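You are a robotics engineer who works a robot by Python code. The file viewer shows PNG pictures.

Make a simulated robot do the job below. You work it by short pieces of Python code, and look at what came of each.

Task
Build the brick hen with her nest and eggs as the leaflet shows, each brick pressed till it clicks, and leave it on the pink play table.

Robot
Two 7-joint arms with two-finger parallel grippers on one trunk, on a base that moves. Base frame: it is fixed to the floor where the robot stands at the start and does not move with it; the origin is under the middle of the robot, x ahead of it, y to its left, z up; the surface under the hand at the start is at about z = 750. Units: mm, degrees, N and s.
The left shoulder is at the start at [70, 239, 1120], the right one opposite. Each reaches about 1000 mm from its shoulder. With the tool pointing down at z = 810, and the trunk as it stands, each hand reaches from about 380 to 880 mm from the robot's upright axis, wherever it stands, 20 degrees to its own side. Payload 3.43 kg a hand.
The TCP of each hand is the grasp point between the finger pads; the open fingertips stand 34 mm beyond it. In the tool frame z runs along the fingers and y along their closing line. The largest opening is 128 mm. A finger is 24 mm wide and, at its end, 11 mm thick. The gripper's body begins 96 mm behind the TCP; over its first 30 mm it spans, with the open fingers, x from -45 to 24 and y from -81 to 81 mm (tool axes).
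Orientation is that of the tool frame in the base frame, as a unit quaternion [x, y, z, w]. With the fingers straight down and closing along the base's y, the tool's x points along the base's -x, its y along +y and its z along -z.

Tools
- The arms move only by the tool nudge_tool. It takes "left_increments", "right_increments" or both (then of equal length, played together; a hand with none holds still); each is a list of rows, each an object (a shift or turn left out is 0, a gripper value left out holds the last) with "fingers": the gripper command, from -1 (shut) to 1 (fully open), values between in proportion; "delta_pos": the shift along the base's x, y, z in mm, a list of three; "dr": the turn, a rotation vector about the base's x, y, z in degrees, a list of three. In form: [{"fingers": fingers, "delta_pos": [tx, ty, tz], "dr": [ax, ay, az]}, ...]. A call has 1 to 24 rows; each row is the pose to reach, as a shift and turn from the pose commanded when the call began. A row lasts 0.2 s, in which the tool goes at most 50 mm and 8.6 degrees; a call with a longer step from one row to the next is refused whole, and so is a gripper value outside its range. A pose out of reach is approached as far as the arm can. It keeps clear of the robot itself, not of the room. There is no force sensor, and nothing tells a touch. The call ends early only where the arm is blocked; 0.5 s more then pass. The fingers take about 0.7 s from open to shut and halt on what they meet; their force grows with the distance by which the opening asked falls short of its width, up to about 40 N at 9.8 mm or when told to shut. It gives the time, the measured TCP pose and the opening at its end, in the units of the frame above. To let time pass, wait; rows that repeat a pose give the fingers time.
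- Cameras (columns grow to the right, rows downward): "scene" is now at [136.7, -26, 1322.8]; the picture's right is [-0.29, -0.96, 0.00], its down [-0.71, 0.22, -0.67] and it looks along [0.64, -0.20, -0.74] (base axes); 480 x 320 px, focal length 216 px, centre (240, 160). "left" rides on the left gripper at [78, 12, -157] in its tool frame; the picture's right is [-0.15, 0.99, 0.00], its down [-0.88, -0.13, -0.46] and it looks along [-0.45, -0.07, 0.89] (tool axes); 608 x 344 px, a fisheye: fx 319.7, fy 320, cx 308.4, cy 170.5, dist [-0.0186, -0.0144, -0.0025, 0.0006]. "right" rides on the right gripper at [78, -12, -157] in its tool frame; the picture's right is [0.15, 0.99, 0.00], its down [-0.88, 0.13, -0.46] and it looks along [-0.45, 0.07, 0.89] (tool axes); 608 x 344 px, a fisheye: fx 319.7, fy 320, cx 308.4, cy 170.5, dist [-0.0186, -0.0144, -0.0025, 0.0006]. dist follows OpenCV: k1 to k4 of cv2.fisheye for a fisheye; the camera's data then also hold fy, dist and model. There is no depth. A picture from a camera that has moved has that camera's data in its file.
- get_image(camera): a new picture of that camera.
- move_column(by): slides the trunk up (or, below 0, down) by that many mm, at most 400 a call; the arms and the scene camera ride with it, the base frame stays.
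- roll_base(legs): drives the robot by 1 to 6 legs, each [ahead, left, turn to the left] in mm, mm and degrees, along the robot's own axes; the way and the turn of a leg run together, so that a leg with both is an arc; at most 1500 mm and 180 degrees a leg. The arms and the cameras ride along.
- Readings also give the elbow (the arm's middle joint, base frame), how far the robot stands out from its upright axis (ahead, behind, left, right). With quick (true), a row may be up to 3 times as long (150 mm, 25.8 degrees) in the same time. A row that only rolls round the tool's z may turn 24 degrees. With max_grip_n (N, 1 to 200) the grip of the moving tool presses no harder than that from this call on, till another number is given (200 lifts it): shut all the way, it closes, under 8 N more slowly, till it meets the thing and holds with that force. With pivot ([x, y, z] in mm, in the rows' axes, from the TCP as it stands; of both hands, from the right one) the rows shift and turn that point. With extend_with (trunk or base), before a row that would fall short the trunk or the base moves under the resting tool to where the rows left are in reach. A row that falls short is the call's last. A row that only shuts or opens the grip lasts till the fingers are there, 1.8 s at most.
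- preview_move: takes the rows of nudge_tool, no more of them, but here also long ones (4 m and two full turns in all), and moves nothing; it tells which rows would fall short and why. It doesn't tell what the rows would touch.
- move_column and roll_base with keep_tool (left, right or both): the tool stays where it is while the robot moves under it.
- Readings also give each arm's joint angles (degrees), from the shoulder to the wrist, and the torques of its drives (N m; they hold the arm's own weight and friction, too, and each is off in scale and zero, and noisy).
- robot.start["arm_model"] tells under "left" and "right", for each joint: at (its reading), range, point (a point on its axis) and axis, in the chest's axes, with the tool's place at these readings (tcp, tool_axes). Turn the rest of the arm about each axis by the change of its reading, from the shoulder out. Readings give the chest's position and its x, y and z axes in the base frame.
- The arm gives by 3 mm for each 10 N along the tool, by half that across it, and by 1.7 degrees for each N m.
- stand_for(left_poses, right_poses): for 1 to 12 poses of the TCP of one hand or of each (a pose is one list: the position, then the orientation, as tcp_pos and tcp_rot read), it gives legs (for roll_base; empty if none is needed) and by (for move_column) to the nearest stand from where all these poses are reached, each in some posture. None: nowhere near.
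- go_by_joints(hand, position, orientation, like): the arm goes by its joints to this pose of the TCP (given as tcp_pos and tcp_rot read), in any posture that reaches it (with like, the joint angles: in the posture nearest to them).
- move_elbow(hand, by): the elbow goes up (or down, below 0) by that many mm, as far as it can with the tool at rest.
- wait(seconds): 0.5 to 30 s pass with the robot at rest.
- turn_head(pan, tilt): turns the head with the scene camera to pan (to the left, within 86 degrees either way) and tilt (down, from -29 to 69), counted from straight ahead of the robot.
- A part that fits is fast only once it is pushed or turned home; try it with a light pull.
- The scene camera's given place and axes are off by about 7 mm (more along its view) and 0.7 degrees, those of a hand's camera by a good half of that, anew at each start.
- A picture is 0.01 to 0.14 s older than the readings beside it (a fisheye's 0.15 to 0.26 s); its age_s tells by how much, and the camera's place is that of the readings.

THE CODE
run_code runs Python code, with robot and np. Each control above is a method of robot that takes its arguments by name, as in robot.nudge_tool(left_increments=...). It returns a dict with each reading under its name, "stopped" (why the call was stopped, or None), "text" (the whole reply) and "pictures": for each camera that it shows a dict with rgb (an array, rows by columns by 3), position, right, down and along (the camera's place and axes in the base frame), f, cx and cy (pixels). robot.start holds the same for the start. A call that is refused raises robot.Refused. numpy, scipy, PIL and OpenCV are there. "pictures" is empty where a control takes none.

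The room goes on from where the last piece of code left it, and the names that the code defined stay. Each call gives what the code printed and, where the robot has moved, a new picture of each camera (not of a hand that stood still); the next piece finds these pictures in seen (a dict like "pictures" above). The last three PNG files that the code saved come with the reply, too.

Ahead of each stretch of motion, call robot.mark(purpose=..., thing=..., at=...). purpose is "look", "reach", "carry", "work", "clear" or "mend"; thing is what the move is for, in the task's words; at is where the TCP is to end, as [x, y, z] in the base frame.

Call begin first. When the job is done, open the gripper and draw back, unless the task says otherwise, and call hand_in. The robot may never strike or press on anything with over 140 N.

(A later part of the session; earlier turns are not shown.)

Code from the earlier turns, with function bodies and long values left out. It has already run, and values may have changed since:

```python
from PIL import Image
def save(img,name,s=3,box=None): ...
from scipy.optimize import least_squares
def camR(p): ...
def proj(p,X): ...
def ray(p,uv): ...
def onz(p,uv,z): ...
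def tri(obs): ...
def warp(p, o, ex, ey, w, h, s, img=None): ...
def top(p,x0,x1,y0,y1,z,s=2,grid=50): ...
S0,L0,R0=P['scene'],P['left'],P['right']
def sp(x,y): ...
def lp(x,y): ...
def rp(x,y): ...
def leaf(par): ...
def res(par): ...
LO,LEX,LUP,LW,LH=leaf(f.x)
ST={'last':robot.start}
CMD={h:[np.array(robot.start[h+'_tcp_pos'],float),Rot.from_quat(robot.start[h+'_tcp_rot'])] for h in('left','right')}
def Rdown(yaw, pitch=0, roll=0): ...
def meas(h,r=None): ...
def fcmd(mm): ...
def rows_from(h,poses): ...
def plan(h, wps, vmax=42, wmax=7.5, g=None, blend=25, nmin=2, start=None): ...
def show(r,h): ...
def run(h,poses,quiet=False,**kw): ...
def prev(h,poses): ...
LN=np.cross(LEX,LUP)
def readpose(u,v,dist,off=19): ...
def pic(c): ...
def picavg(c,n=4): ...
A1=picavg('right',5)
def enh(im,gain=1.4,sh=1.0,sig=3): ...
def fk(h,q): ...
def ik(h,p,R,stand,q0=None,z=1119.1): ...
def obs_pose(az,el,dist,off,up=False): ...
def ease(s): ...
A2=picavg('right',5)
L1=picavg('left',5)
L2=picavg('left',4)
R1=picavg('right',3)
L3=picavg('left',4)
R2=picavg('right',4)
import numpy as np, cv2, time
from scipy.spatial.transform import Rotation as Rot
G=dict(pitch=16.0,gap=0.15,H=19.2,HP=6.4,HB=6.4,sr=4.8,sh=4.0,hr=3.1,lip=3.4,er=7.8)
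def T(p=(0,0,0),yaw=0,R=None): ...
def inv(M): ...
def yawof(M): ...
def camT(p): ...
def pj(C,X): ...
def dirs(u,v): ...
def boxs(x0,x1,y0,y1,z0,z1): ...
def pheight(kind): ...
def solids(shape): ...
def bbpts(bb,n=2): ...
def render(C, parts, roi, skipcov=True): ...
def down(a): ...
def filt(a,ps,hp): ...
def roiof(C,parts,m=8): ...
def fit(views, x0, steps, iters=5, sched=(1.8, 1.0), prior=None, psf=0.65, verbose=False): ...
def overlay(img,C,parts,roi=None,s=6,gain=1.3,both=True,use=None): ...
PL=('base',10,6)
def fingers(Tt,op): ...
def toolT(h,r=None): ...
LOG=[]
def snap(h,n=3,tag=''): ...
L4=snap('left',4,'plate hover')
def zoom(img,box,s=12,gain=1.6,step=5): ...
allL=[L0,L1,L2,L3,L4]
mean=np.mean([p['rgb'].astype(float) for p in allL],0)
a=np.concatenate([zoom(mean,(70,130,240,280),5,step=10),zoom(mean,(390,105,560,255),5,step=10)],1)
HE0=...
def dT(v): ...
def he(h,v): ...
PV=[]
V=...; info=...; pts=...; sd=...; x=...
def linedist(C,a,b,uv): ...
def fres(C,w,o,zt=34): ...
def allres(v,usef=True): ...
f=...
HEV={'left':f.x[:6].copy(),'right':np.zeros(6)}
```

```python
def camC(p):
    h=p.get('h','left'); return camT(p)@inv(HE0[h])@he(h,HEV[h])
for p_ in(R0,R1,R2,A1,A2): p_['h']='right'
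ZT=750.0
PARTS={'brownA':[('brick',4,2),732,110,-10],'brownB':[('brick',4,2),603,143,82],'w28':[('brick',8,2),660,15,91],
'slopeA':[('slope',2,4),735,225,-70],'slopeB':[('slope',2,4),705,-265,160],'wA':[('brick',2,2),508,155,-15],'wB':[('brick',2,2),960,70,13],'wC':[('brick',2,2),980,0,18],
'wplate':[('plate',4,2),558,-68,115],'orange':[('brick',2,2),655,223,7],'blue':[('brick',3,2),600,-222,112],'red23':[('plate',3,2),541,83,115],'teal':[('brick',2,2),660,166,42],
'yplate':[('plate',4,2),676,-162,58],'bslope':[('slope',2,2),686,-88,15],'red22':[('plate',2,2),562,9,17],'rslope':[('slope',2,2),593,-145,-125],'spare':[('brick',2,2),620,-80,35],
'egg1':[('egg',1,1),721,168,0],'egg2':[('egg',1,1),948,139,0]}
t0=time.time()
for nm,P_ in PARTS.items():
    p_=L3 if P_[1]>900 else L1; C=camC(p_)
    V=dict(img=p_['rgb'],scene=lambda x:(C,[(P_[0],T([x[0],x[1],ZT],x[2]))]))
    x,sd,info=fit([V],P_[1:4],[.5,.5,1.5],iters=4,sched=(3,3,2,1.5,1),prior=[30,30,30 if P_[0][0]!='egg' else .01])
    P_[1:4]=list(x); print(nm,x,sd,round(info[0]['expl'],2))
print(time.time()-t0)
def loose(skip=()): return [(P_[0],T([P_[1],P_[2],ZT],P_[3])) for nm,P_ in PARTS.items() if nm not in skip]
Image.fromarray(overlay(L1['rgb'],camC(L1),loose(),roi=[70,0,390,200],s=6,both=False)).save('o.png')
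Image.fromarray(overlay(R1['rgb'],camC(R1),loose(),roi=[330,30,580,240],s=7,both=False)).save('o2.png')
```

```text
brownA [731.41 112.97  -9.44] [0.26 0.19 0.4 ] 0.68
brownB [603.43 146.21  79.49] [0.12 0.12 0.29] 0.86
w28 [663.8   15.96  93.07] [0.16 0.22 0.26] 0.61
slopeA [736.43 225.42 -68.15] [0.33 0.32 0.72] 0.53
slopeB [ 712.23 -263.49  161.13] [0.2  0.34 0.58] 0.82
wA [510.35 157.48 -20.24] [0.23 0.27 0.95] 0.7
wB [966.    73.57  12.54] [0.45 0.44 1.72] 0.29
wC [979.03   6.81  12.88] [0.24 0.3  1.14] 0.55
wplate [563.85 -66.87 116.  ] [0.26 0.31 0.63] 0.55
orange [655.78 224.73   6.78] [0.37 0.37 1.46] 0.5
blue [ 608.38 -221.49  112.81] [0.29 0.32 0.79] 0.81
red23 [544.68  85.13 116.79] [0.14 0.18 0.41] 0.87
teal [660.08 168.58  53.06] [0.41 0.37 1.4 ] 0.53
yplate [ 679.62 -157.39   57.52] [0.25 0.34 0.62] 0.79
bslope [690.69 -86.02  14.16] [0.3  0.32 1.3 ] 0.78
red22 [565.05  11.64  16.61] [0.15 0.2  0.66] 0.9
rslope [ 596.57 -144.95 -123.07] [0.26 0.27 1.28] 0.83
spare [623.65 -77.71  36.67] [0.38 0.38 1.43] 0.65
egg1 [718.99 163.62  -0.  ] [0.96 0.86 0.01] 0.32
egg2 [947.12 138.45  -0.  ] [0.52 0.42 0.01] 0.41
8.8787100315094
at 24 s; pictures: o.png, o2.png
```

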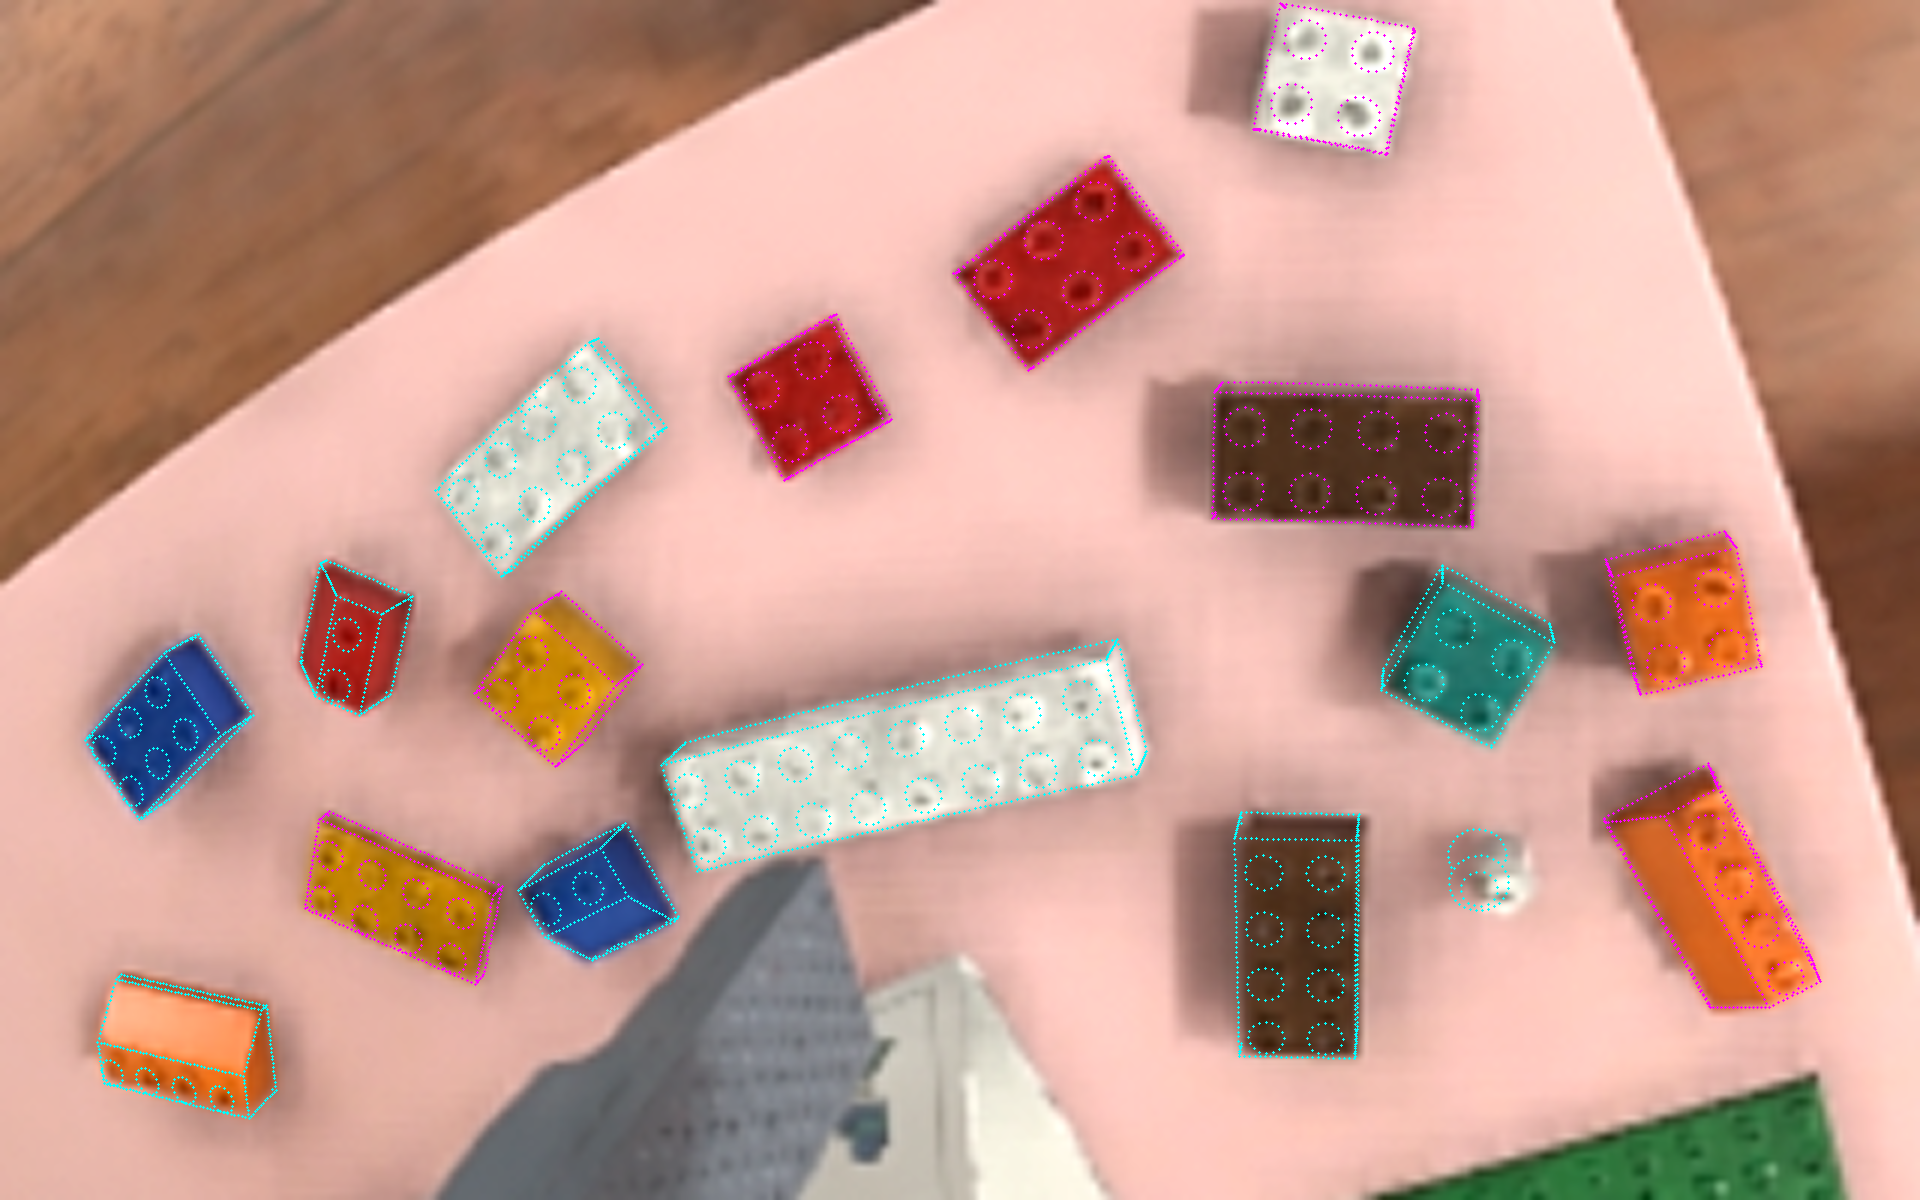

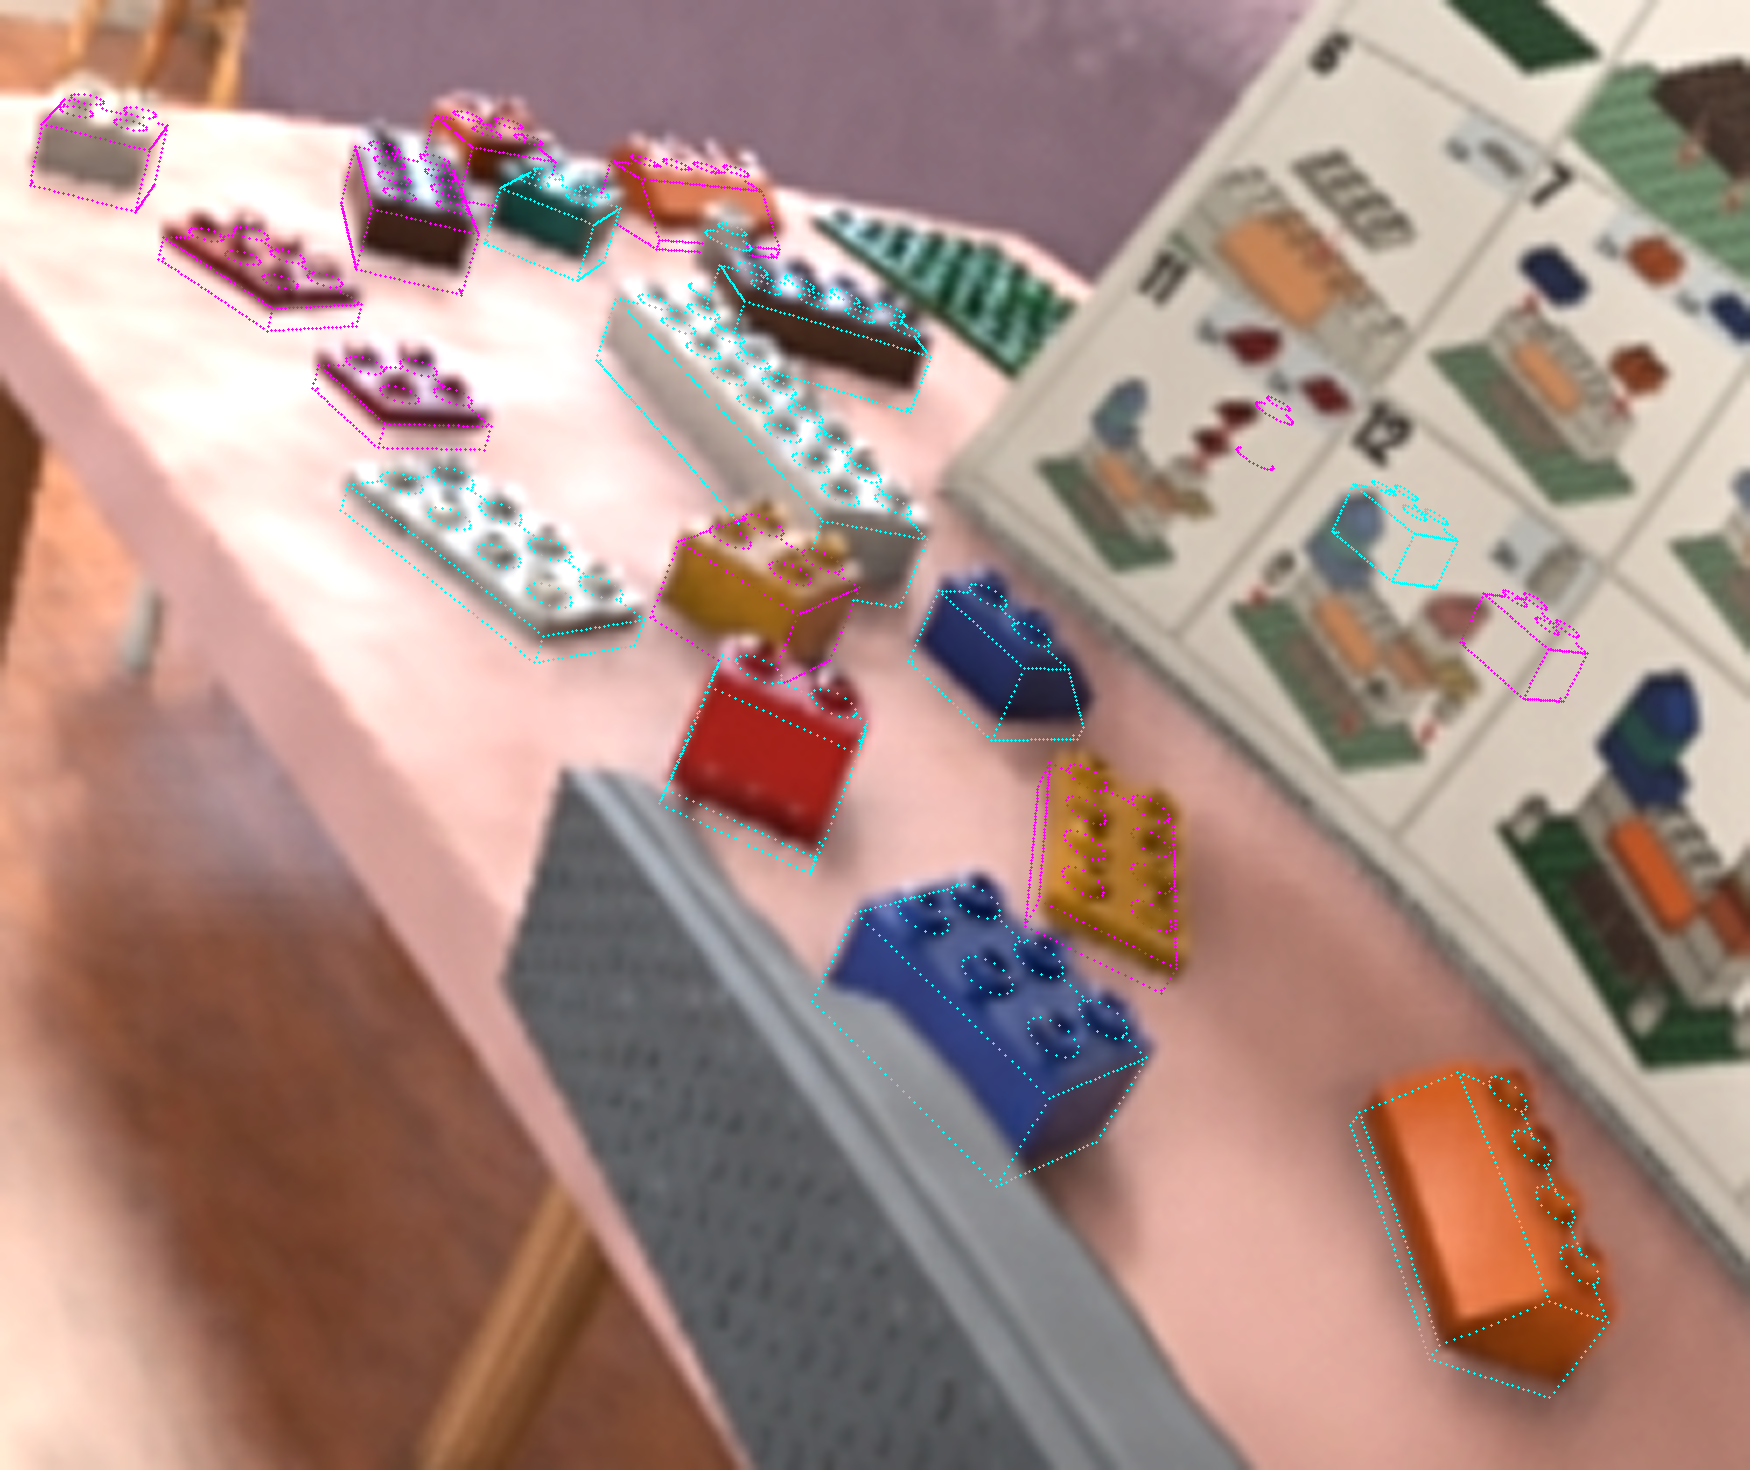

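```python
def setG(**k): G.update(k); return True
G0=dict(G)
Cr=camC(R1); Mt=Cr@inv(HE0['right'])
use=[i for i,nm in enumerate(PARTS) if nm in('w28','slopeB','wplate','blue','red23','yplate','bslope','red22','rslope','spare','brownB','teal')]
V=dict(img=R1['rgb'],scene=lambda x:(Mt@he('right',x),loose(('wB','wC','egg2'))[:]+fingers(Mt,130)),use=None,fm=6)
names=[n for n in PARTS if n not in('wB','wC','egg2')]
V['use']=[i for i,n in enumerate(names) if n in('w28','slopeB','wplate','blue','red23','yplate','bslope','red22','rslope','spare','brownB','teal')]
x,sd,info=fit([V],np.zeros(6),[.4,.4,.6,.08,.08,.15],iters=3,sched=(3,2.5,1.5),prior=[4,4,4,.4,.4,.4]);print(x,sd,info[0]['expl'])
Cr=Mt@he('right',x); HEV['right']=x.copy()
for nm,key in(('red22','HP'),('red23','HP'),('wplate','HP'),('yplate','HP'),('blue','H'),('slopeB','H'),('rslope','H'),('spare','H'),('bslope','H')):
    P_=PARTS[nm]
    def sc(x):
        setG(**{key:x[3],'sh':x[4],'sr':x[5],'lip':x[6]}); return Cr,[(P_[0],T([x[0],x[1],ZT],x[2]))]+fingers(Mt,130)
    V=dict(img=R1['rgb'],scene=sc,use=[0],fm=6)
    x,sd,info=fit([V],P_[1:4]+[G0[key],4,4.8,3.4],[.4,.6,1,.4,.4,.3,.4],iters=5,sched=(1.5,1),prior=[5,5,3,3,2,1,2]);print(nm,x-np.r_[P_[1:4],0,0,0,0],sd,round(info[0]['expl'],2))
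    G.update(G0)
```

```text
[-2.66  1.92  4.3   0.01 -0.26  0.04] [0.17 0.19 0.23 0.02 0.02 0.04] 0.7944430980623066
red22 [0.5  0.65 0.18 5.91 5.63 4.78 3.4 ] [0.28 0.48 0.87 0.37 0.38 0.39 2.  ] 0.91
red23 [0.83 1.72 0.41 5.49 4.53 5.07 3.4 ] [0.31 0.56 0.9  0.41 0.65 0.52 2.  ] 0.87
wplate [-1.1  -0.99 -0.47  6.56  4.49  5.17  3.4 ] [0.27 0.39 0.48 0.28 0.36 0.28 2.  ] 0.81
yplate [ 0.35 -0.57  0.51  5.89  4.21  4.6   3.4 ] [0.43 0.44 0.67 0.5  0.54 0.43 2.  ] 0.64
blue [ 0.53  0.66 -0.08 18.11  4.56  4.61  3.4 ] [0.43 0.46 0.63 0.36 0.3  0.23 2.  ] 0.77
slopeB [ 0.17  0.94 -0.26 18.61  4.17  5.39  6.53] [0.3  0.28 0.41 0.36 0.49 0.39 0.29] 0.81
rslope [ 0.69  1.66  0.07 18.85  4.17  4.98  4.1 ] [0.48 0.64 1.21 0.42 0.57 0.45 1.48] 0.69
spare [ 0.08 -0.21  0.48 19.07  4.32  4.89  3.4 ] [0.63 0.89 1.47 0.48 0.86 0.61 2.  ] 0.49
bslope [ 0.38  0.45 -0.   18.44  4.21  4.55  4.54] [0.39 0.46 1.58 0.45 0.98 0.64 1.2 ] 0.78
at 24 s; pictures: none, as the robot has not moved
```

```python
G.update(sh=4.5,sr=4.7,lip=5.0); G0=dict(G)
C=camC(L4); Tt=C@inv(he('left',HEV['left']))
print('tool from camera',Tt[:3,3],'reading',L4['T'][:3,3])
V=dict(img=L4['rgb'],scene=lambda x:(C,[(PL,T(x[:3],x[3]))]+fingers(Tt,129)),use=[0],fm=4)
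xp,sd,info=fit([V],[859,181,747.5,100.3],[.3,.3,.6,.2],iters=3,sched=(2,1.2));print('plate',xp,sd,info[0]['expl'])
for nm in('brownA','teal','orange','brownB','egg1','egg2'):
    P_=PARTS[nm]
    x0=P_[1:3]+[750,P_[3]]
    if nm=='egg1': x0[:2]=[721,168]
    V=dict(img=L4['rgb'],scene=lambda x:(C,[(P_[0],T(x[:3],x[3]))]))
    x,sd,info=fit([V],x0,[.4,.4,.8,1],iters=5,sched=(2,1.5,1),prior=[10,10,6,10]);print(nm,x,sd,round(info[0]['expl'],2))
mask=np.ones((344,608),np.uint8); cv2.fillPoly(mask,[np.array([[464,95],[492,62],[608,62],[608,200],[464,200]])],0)
for nm,p_,Cc,mk in(('R1',R1,Cr,mask>0),('L0',L0,camC(L0),None),('L1',L1,camC(L1),None)):
    def sc(x):
        setG(HB=x[3]); return Cc,[(PL,T([x[0],x[1],x[4]-x[3]],x[2]))]+(fingers(Cc@inv(he('left',HEV['left'])),129)[:4] if nm!='R1' else [])
    if nm=='L0': mk=np.ones((344,608),bool); mk[250:]=False
    V=dict(img=p_['rgb'],scene=sc,use=[0],mask=mk)
    x,sd,info=fit([V],[859,181,99.8,5,755],[.5,.5,.3,.5,.5],iters=5,sched=(1.5,1),prior=[2,2,1,3,3]);print(nm,x,sd,round(info[0]['expl'],2))
    G.update(G0)
```

```text
tool from camera [853.1  202.07 860.23] reading [854.1 200.4 860.8]
plate [858.54 182.35 745.99 100.81] [0.02 0.03 0.08 0.02] 0.6966302743266343
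brownA [732.03 112.51 746.38  -9.28] [0.22 0.06 0.45 0.13] 0.81
teal [658.04 165.88 745.01  53.55] [0.42 0.12 0.59 0.41] 0.67
orange [654.   221.85 747.19   9.08] [0.37 0.19 0.48 0.43] 0.79
brownB [600.41 142.12 744.61  80.52] [0.27 0.08 0.3  0.21] 0.79
egg1 [719.48 168.09 745.98   0.  ] [ 0.54  0.21  0.99 10.  ] 0.82
egg2 [949.73 139.02 748.02   0.  ] [ 1.78  0.51  4.33 10.  ] 0.17
R1 [859.62 179.98  99.82   3.08 754.06] [1.02 1.19 0.56 1.36 0.74] 0.6
L0 [859.43 180.08  99.71   5.76 755.  ] [0.2  0.08 0.06 0.19 0.25] 0.9
L1 [860.07 181.5   99.67   5.36 754.96] [0.17 0.08 0.06 0.22 0.22] 0.9
at 24 s; pictures: none, as the robot has not moved
```

```python
def HE(h='left'): return he(h,HEV[h])
def camK(p): return p['cmd']@HE(p['h'])   # camera pose from the commanded tool pose
def fitplate(p,x0,extra=[],sched=(2,1.2),C=None):
    C=camK(p) if C is None else C
    V=dict(img=p['rgb'],scene=lambda x:(C,[(PL,T(x[:3],x[3]))]+extra+fingers(C@inv(HE(p['h'])),p['op']+1)),use=[0],fm=4)
    x,sd,info=fit([V],x0,[.3,.3,.6,.2],iters=4,sched=sched);print('plate',x,sd,round(info[0]['expl'],2)); return x,V
xp,V=fitplate(L4,[859.5,180.5,746,100.5])
yaw=xp[3]-0.4
tgt=np.array([xp[0]+20*np.cos(np.radians(yaw)),xp[1]+20*np.sin(np.radians(yaw)),786.5]);print(tgt)
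robot.mark(purpose='reach',thing='green baseplate',at=[float(v) for v in tgt])
r=run('left',plan('left',[(tgt,Rdown(yaw))],vmax=18,g=fcmd(112)))
L5=snap('left',4,'plate low')
xp5,V=fitplate(L5,xp)
Image.fromarray(overlay(L5['rgb'],*V['scene'](xp5),s=3,roi=[0,0,608,300],both=False)).save('o.png')
```

```text
plate [859.7  179.68 745.66 100.58] [0.02 0.03 0.07 0.02] 0.7
[856.16 199.36 786.5 ]
left t 26.2 pos [856.  199.5 788. ] err [-0.16  0.14  1.5 ] rot err [ 0.18 -0.15 -0.2 ] open 112.1 stopped None
plate [858.69 179.31 747.2   99.7 ] [0.01 0.02 0.05 0.01] 0.64
at 26 s; pictures: scene, left, o.png
```

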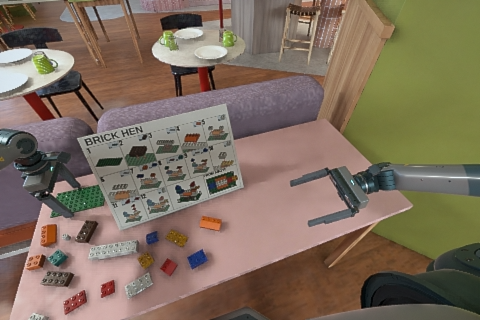

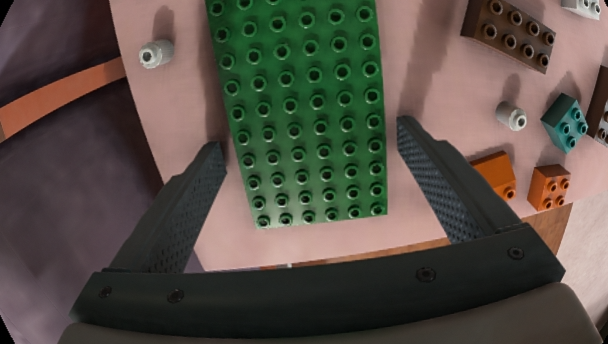

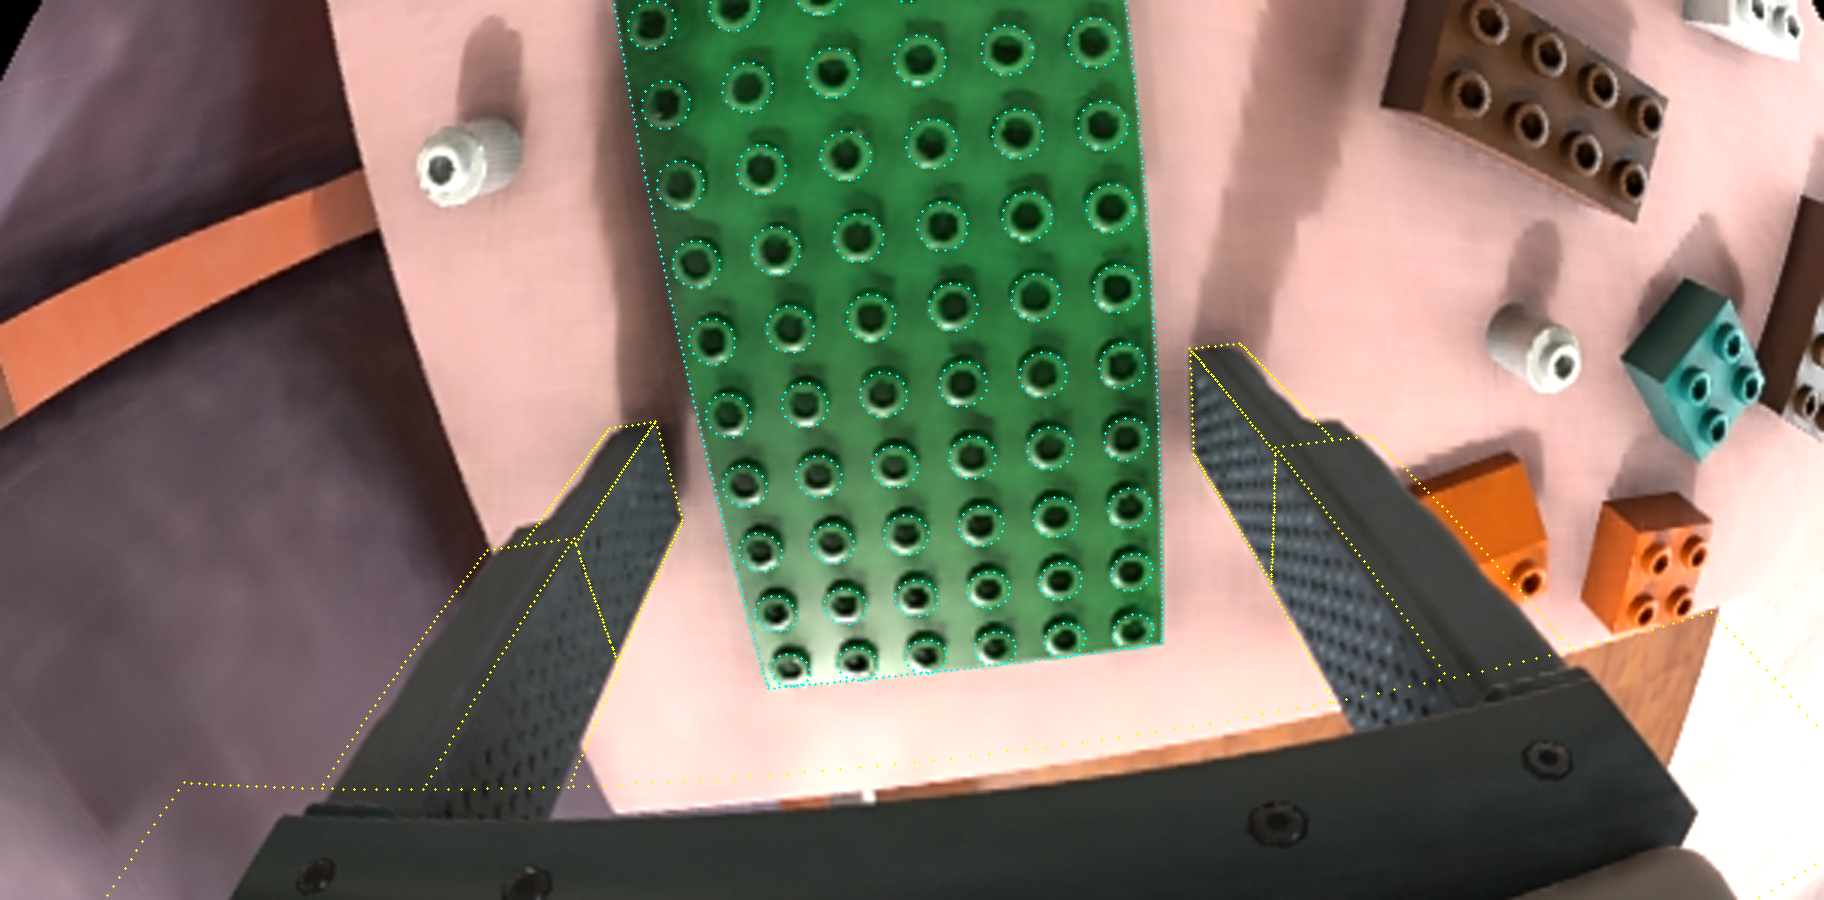

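```python
print(L4['age_s'],L5['age_s'])
r=robot.wait(seconds=0.5);ST['last']=r;show(r,'left')
L6=snap('left',4,'plate low2');print(L6['age_s'])
xp6,V=fitplate(L6,xp5,sched=())
for p_ in(L4,L5,L6):
    C=camK(p_);M0=T([858.7,179.3,747],99.8)
    V=dict(img=p_['rgb'],scene=lambda x:(C,[(PL,M0@dT(x))]+fingers(p_['cmd'],p_['op']+1)),use=[0],fm=4)
    x,sd,info=fit([V],np.zeros(6),[.3,.3,.6,.4,.4,.2],iters=5,sched=(1.5,));print(x,sd,info[0]['expl'])
```

```text
0.205 0.208
left t 26.7 pos [856.1 199.3 788. ] err [-0.06 -0.06  1.5 ] rot err [ 0.18 -0.15 -0.2 ] open 112.1 stopped None
0.219
plate [858.15 179.99 747.79  99.72] [0.01 0.02 0.05 0.01] 0.64
[ 0.18 -1.05 -1.26 -0.07  0.1   0.77] [0.03 0.02 0.08 0.09 0.07 0.02] 0.6976599615414656
[ 0.06 -0.01  0.09 -0.09 -0.18 -0.11] [0.02 0.01 0.05 0.06 0.04 0.02] 0.6360528226530426
[ 0.81  0.42  0.71 -0.04 -0.11 -0.07] [0.02 0.01 0.05 0.06 0.04 0.02] 0.6398339094289159
at 27 s; pictures: scene
```

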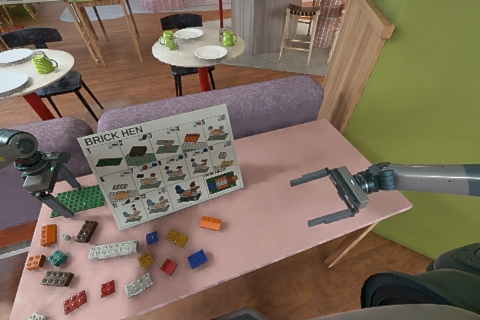

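```python
for k in range(2):
    r=robot.wait(seconds=0.5);ST['last']=r;show(r,'left')
    L7=snap('left',2,'plate low3')
    xp7,V=fitplate(L7,xp6,sched=())
```

```text
left t 27.2 pos [856.2 199.2 788.1] err [ 0.04 -0.16  1.6 ] rot err [ 0.18 -0.15 -0.2 ] open 112.1 stopped None
plate [858.13 180.11 747.66  99.73] [0.01 0.02 0.05 0.01] 0.64
left t 27.7 pos [856.1 199.3 788.1] err [-0.06 -0.06  1.6 ] rot err [ 0.18 -0.15 -0.2 ] open 112.1 stopped None
plate [858.14 180.06 747.66  99.73] [0.01 0.02 0.05 0.01] 0.64
at 28 s; pictures: scene
```

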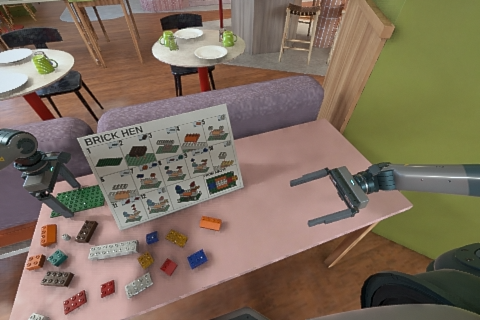

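```python
ZT=747.7
yaw=99.7
tgt=np.array([858.14+19.5*np.cos(np.radians(yaw)),180.06+19.5*np.sin(np.radians(yaw)),783.0])
robot.mark(purpose='reach',thing='green baseplate',at=[float(v) for v in tgt])
R=Rdown(yaw)
r=run('left',[(tgt+[0,0,1.5],R,fcmd(108)),(tgt,R,fcmd(104)),(tgt,R,fcmd(84))])
robot.mark(purpose='carry',thing='green baseplate',at=[660,-405,784])
r=run('left',[(tgt+[0,0,3],R,None),(tgt+[0,0,7],R,None)])
def settle():
    ST['last']=robot.wait(seconds=0.5); return ST['last']
settle();show(ST['last'],'left')
L8=snap('left',2,'plate held')
C=HE();M0=inv(L8['cmd'])@T([858.14,180.06,ZT+7],99.7)
V=dict(img=L8['rgb'],scene=lambda x:(C,[(PL,M0@dT(x))]+fingers(np.eye(4),L8['op']+1)),use=[0],fm=4)
x,sd,info=fit([V],np.zeros(6),[.3,.3,.6,.4,.4,.2],iters=5,sched=(3,2,1.5,));print(x,sd,info[0]['expl']);MH=M0@dT(x);print(MH)
```

```text
left t 28.8 pos [854.3 200.4 784.2] err [-0.55  1.12  1.2 ] rot err [ 0.24  0.1  -0.04] open 94.4 stopped None
left t 29.6 pos [855.6 199.4 790.7] err [0.75 0.12 0.7 ] rot err [ 0.32  0.03 -0.04] open 94.4 stopped None
left t 30.1 pos [855.7 199.4 790.7] err [0.85 0.12 0.7 ] rot err [ 0.32  0.03 -0.04] open 94.4 stopped None
[-0.46 -0.11 -0.75 -0.1  -0.16 -0.36] [0.02 0.01 0.05 0.06 0.04 0.02] 0.6293593931326766
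[[-1.   -0.01  0.   19.96]
 [-0.01  1.    0.   -0.11]
 [-0.    0.   -1.   36.05]
 [ 0.    0.    0.    1.  ]]
at 30 s; pictures: scene, left
```

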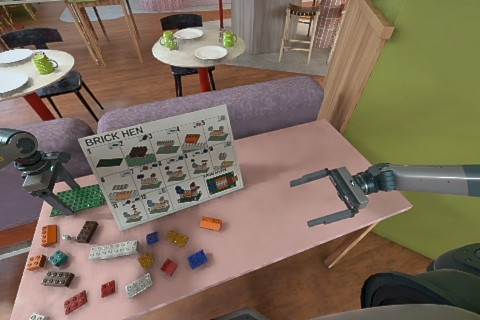

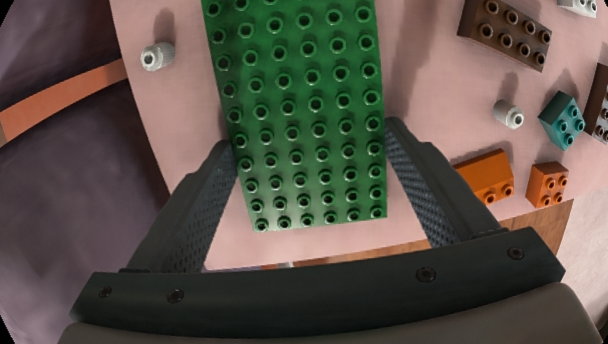

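```python
BY=12.0
dst=np.array([680+20*np.cos(np.radians(BY)),-405+20*np.sin(np.radians(BY)),783.2])
robot.mark(purpose='carry',thing='green baseplate',at=[float(v) for v in dst])
pl=plan('left',[((850,200,850),None),((690,140,860),Rdown(80)),((635,-100,860),Rdown(45)),((dst[0]-5,dst[1]+10,850),Rdown(BY)),((dst[0],dst[1],800),None)],vmax=42,blend=40)
pl+=[(dst+[0,0,d],Rdown(BY),None) for d in(9,3,0)]
print(len(pl));prev('left',pl)
r=run('left',pl)
settle();show(ST['last'],'left')
L9=snap('left',2,'plate down held')
V=dict(img=L9['rgb'],scene=lambda x:(HE(),[(PL,MH@dT(x))]+fingers(np.eye(4),L9['op']+1)),use=[0],fm=4)
x,sd,info=fit([V],np.zeros(6),[.3,.3,.6,.4,.4,.2],iters=5,sched=(2,1.5,));print(x,sd,info[0]['expl'])
print(ST['last']['text'])
```

```text
24
every row is in reach
left t 35.3 pos [ 700.2 -399.9  784.5] err [0.64 0.94 1.3 ] rot err [ 0.02 -0.23  0.17] open 94.4 stopped None
left t 35.8 pos [ 700.3 -399.9  784.5] err [0.74 0.94 1.3 ] rot err [ 0.02 -0.23  0.17] open 94.4 stopped None
[-0.34  0.06  0.2   0.11  0.06  0.04] [0.02 0.01 0.04 0.06 0.03 0.01] 0.7416911182844206
clock: 35.8
left_tcp_pos: [700.3, -399.9, 784.5]
left_tcp_rot: [-0.106, 0.994, 0.0, 0.002]
left_opening: 94.4
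left_joint angles: [69.2, -4.8, -97.4, 97.2, -111.7, 87.2, -73.7]
left_joint torques: [22.68, -4.94, 8.74, 5.5, -0.22, 0.16, 0.01]
left_elbow: [685.9, -63.5, 1050.1]
right_tcp_pos: [706.9, -567.6, 841.4]
right_tcp_rot: [0.527, 0.572, 0.427, -0.461]
right_opening: 127.7
right_joint angles: [33.8, 79.3, -77.0, 101.3, -9.5, 56.5, -129.1]
right_joint torques: [8.28, 15.91, 6.84, 3.13, 0.73, 1.09, -0.12]
right_elbow: [503.7, -934.3, 1116.2]
trunk travel left (down, up): [-684.0, 256.0]
robot x, y, heading: [260.6, -309.0, 9.7]
stands out: [545.0, 299.0, 301.0, 727.0]
chest position: [264.4, -309.1, 1203.6]
chest axes: [[0.9859, 0.1672, -0.0031], [-0.1672, 0.9859, 0.0026], [0.0035, -0.0021, 1.0]]
head pan, tilt: [-17.1, 47.5]
at 36 s; pictures: scene, left
```

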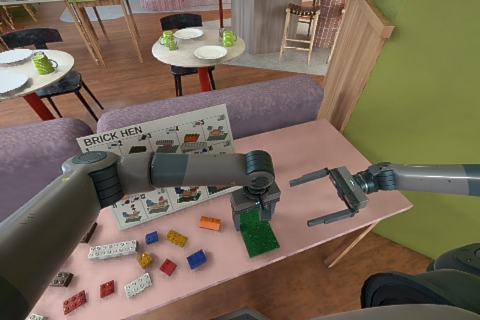

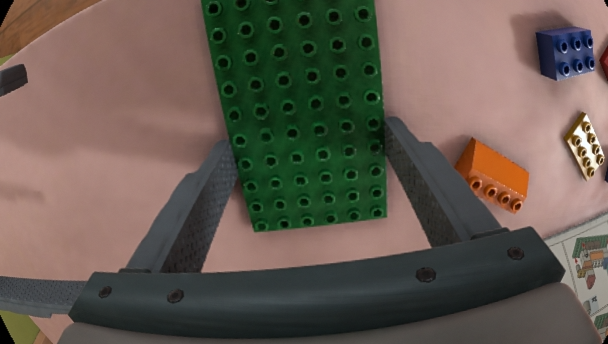

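```python
robot.mark(purpose='clear',thing='green baseplate',at=[float(dst[0]),float(dst[1]),815])
R=Rdown(BY)
r=run('left',[(dst,R,fcmd(104)),(dst+[0,0,1],R,fcmd(108)),(dst+[0,0,12],R,None),(dst+[0,0,35],R,None)])
settle()
L10=snap('left',3,'plate placed'); R3=snap('right',3,'plate placed')
xp,V=fitplate(L10,[680,-405,ZT,BY],sched=(2,1.5))
xr,Vr=fitplate(R3,xp,sched=(3,2,1.5),C=camC(R3),extra=fingers(L10['cmd'],108)[:4])
Image.fromarray(overlay(R3['rgb'],*Vr['scene'](xr),s=5,roi=[180,60,440,250],both=False)).save('o.png')
```

```text
left t 37.4 pos [ 698.5 -398.8  819.3] err [-1.06  2.04  1.1 ] rot err [ 0.01 -0.11  0.17] open 108.2 stopped None
plate [ 679.9  -406.08  747.78   11.66] [0.02 0.01 0.05 0.02] 0.77
plate [ 680.62 -400.03  745.6    12.14] [0.13 0.26 0.2  0.11] 0.43
at 38 s; pictures: scene, left, o.png
```

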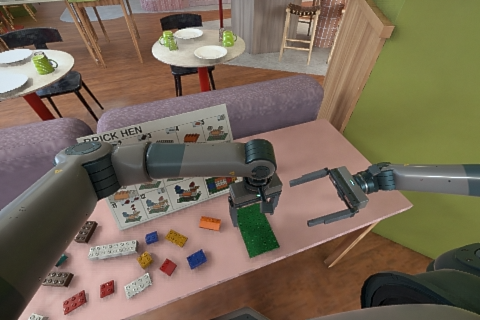

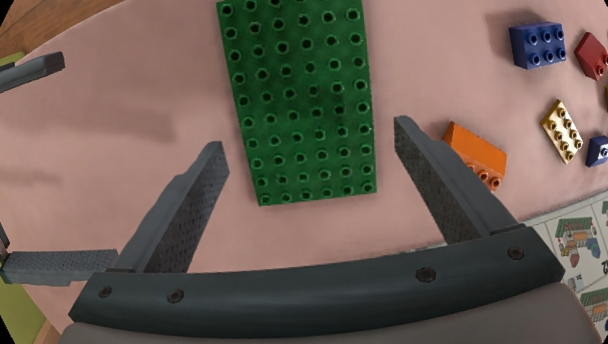

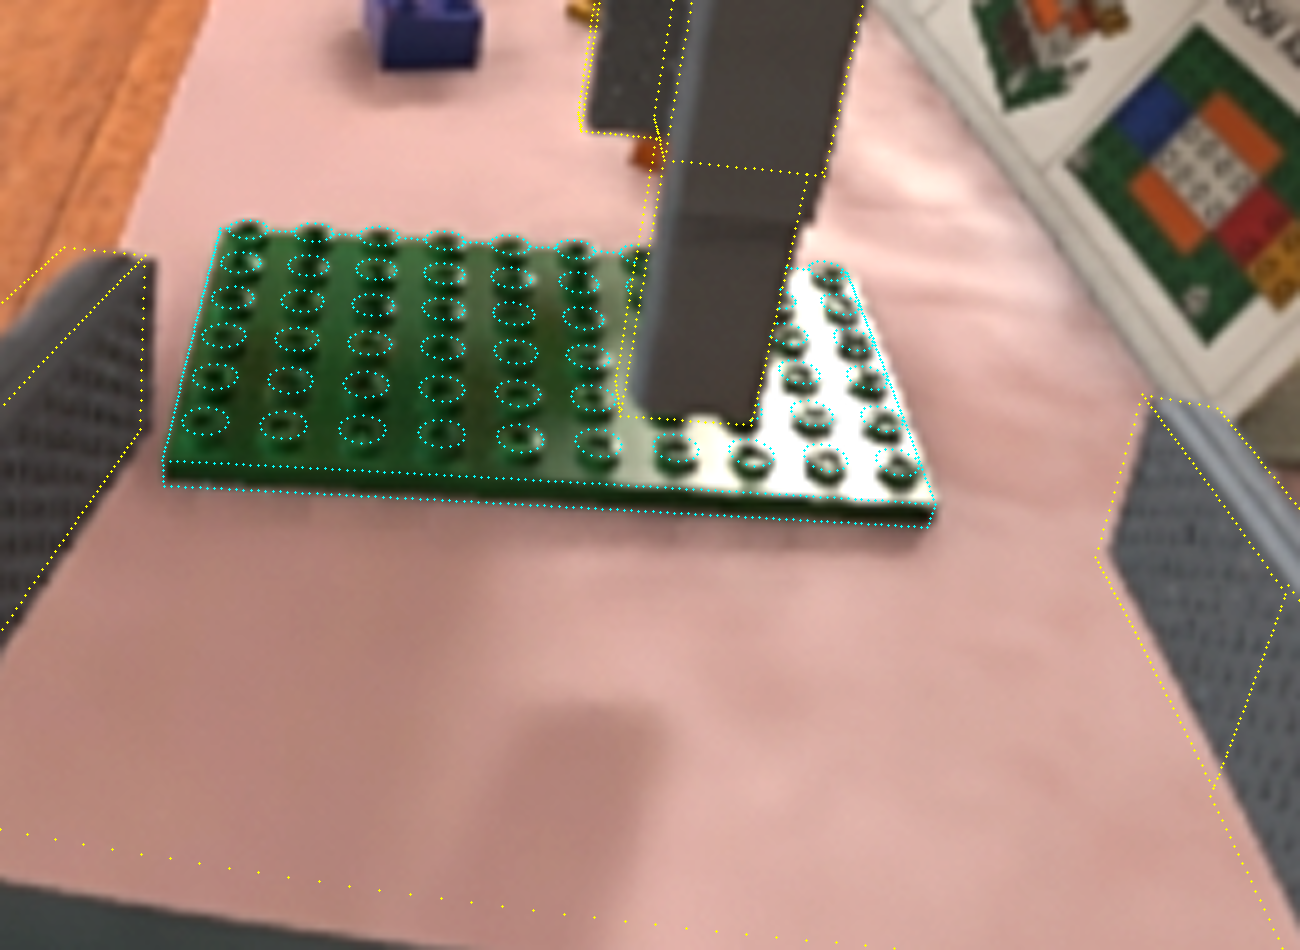

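```python
# refine the camera's roll with the plate that the pads had squared
_H=HE(); ang=np.degrees(np.arctan2(-MH[1,0],-MH[0,0])); _H2=T(yaw=-ang)@_H
HEV['left']=np.r_[_H2[:3,3]-HE0['left'][:3,3],Rot.from_matrix(_H2[:3,:3]@HE0['left'][:3,:3].T).as_rotvec(degrees=True)]; print(ang,HEV['left'])
xp,V=fitplate(L10,xp,sched=(1.2,))
MP=T([xp[0],xp[1],ZT],xp[3])
b,p_=19.2,6.4
def at(i,j,z,yaw=0): return T([(i-5)*16,(j-3)*16,z],yaw)
z1=p_;z2=z1+b;z3=z2+b;z4=z3+b;z5=z4+b
GOAL={'brownB':at(6,3,z1,90),'brownA':at(4,3,z1,90),'w28':at(5,3,z2),'slopeA':at(5,2,z3,-90),'slopeB':at(5,4,z3,90),
'wA':at(2,3,z3),'wB':at(8,3,z3),'wplate':at(5,3,z4),'orange':at(8,3,z4),'blue':at(1.5,3,z4),'red23':at(8.5,3,z5),'teal':at(1,3,z5),
'yplate':at(9,3,z5+p_),'bslope':at(1,3,z5+b,0),'wC':at(8,3,z5+2*p_),'red22':at(8,3,z5+2*p_+b),'rslope':at(8,3,z5+3*p_+b,180),
'egg1':at(.5,.5,z1),'egg2':at(8.5,.5,z1),'egg3':at(9.5,5.5,z1)}
PARTS['egg1'][1:3]=[720,168];PARTS['egg2'][1:3]=[948,139];PARTS['egg3']=[('egg',1,1),1003,-133,0]
DONE=[]
def model(M,names=None): return [(PL,M)]+[(PARTS[n][0],M@GOAL[n]) for n in (DONE if names is None else names)]
def partT(nm): P_=PARTS[nm]; return T([P_[1],P_[2],ZT],P_[3])
def bbox(shape):
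    if shape[0]=='box': return np.array(shape[1:],float)
    bb=np.array(solids(shape)[0][2],float); bb[5]+=G['sh']; return bb
def sdf(bb,M,X):
    q=(X-M[:3,3])@M[:3,:3]; c=(bb[0::2]+bb[1::2])/2; d=np.abs(q-c)-(bb[1::2]-bb[0::2])/2
    return np.linalg.norm(np.maximum(d,0),axis=1)+np.minimum(d.max(1),0)
def surf(bb,s=6):
    ax=[np.linspace(bb[2*i],bb[2*i+1],max(2,int((bb[2*i+1]-bb[2*i])/s)+1)) for i in range(3)]
    X=np.stack([a.ravel() for a in np.meshgrid(*ax)],1)
    return X[((X==bb[0::2])|(X==bb[1::2])).any(1)]
def gripboxes(op,h='left'):
    o=op/2;cy=12 if h=='left' else -12
    return [(-12,12,o,o+11,-15,34),(-12,12,-o-11,-o,-15,34),(-13,13,o,o+17,-96,-15),(-13,13,-o-17,-o,-96,-15),(-45,24,-81,81,-140,-96),(-42,42,-42,42,-280,-140),(30,102,cy-22,cy+22,-205,-145)]
ML=np.eye(4);ML[:3,0]=LEX;ML[:3,1]=LUP;ML[:3,2]=LN;ML[:3,3]=LO+[0,0,-5]
MLb=T([LO[0],LO[1],ZT],np.degrees(np.arctan2(LEX[1],LEX[0])))
def obstacles(skip=()):
    ob=[('leaflet',np.array([-3,LW+3,-5,LH+8,-6,1.]),ML),('stand',np.array([0,LW,0,197,0,5.]),MLb),('prop',np.array([80,LW-80,60,190,0,200.]),MLb)]
    ob+=[(n,bbox(PARTS[n][0]),partT(n)) for n in PARTS if n not in DONE and n not in skip]
    ob+=[('M'+n,bbox(PARTS[n][0]),MP@GOAL[n]) for n in DONE if n not in skip]+[('Mplate',bbox(PL),MP)]
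    ob+=[('right',np.array(bb,float),toolT('right')) for bb in gripboxes(128,'right')]
    return ob
def clearance(poses,op,held=None,skip=(),n=4,sub=2):
    X=[surf(np.array(bb,float),5 if i<2 else 10) for i,bb in enumerate(gripboxes(op))]
    if held is not None: X.append(surf(np.array(solids(held[0])[0][2],float),6)@held[1][:3,:3].T+held[1][:3,3])
    X=np.concatenate(X);ob=obstacles(skip);best={}
    P_=[]
    for k in range(len(poses)):
        if k and sub>1: P_.append(((poses[k][0]+poses[k-1][0])/2,poses[k][1],k))
        P_.append((poses[k][0],poses[k][1],k))
    for p,R,k in P_:
        W=R.apply(X)+p
        for nm,bb,M in ob:
            if nm not in('leaflet','right','stand','prop') and np.linalg.norm(M[:2,3]-p[:2])>220: continue
            d=sdf(bb,M,W).min()
            if d<best.get(nm,(1e9,))[0]: best[nm]=(round(float(d),1),k)
    return sorted(best.items(),key=lambda kv:kv[1][0])[:n]
def graspT(dx=0,dy=0,tip=7,yaw=0,pitch=0):
    # tool pose in the part's frame; the middle of the fingertips' end lies at (dx,dy,tip)
    R=Rdown(yaw,pitch); return T(np.array([dx,dy,tip])-R.apply([0,0,34]),R=R)
def PR(M): return M[:3,3].copy(),Rot.from_matrix(M[:3,:3])
def fitloose(p,nm,others=True,freez=False,sched=(2.5,2,1.2)):
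    P_=PARTS[nm];C=camK(p)
    oth=[(PARTS[n][0],partT(n)) for n in PARTS if n!=nm and n not in DONE and np.hypot(PARTS[n][1]-P_[1],PARTS[n][2]-P_[2])<75] if others else []
    V=dict(img=p['rgb'],scene=lambda x:(C,[(P_[0],T(x[:3],x[3]))]+oth+fingers(p['cmd'],p['op']+1)),use=[0],fm=3)
    x,sd,info=fit([V],[P_[1],P_[2],ZT,P_[3]],[.3,.3,.6,.7],iters=5,sched=sched,prior=[10,10,3 if freez else .01,10 if P_[0][0]!='egg' else .01])
    print(nm,'fit',x,'shift',x-[P_[1],P_[2],ZT,P_[3]],sd,round(info[0]['expl'],2)); return x,V
GR={}
nm='brownB';GR[nm]=graspT(yaw=-90)
p,R=PR(partT(nm)@GR[nm]);print(p,yawof(partT(nm)@GR[nm])+180)
pl=plan('left',[((690,-380,860),None),(p+[0,-30,70],R),(p+[0,0,40],R)],g=fcmd(82))
print(len(pl),clearance(pl,100));print(clearance([(p,R,0)],82,skip=(nm,)))
robot.mark(purpose='reach',thing='brown 2x4 brick',at=[float(v) for v in p])
r=run('left',pl);settle()
H1=snap('left',2,nm+' hover');x,V=fitloose(H1,nm,freez=True);x,V=fitloose(H1,nm)
Image.fromarray(overlay(H1['rgb'],*V['scene'](x),s=5,use=[0])).save('o.png')
```

```text
0.35973518861243453 [-1.79 -2.18  6.23 -0.13 -0.03 -0.68]
plate [ 679.93 -406.2   747.78   12.02] [0.02 0.01 0.05 0.02] 0.77
[603.43 146.21 788.7 ] 349.494239172717
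16 [('orange', (28.2, 15)), ('brownB', (29.5, 15)), ('teal', (36.0, 15)), ('red23', (40.2, 15))]
[('orange', (21.0, 0)), ('red23', (23.1, 0)), ('teal', (23.5, 0)), ('w28', (41.3, 0))]
left t 41.6 pos [602.1 145.3 831.9] err [-1.33 -0.91  3.2 ] rot err [ 0.12  0.1  -0.05] open 82.6 stopped None
brownB fit [603.98 145.7  743.53  79.45] shift [ 0.55 -0.51 -4.17 -0.04] [0.09 0.05 0.23 0.1 ] 0.8
brownB fit [602.62 146.02 747.7   79.41] shift [-0.81 -0.19 -0.   -0.08] [0.06 0.06 0.01 0.16] 0.63
at 42 s; pictures: scene, left, o.png
```

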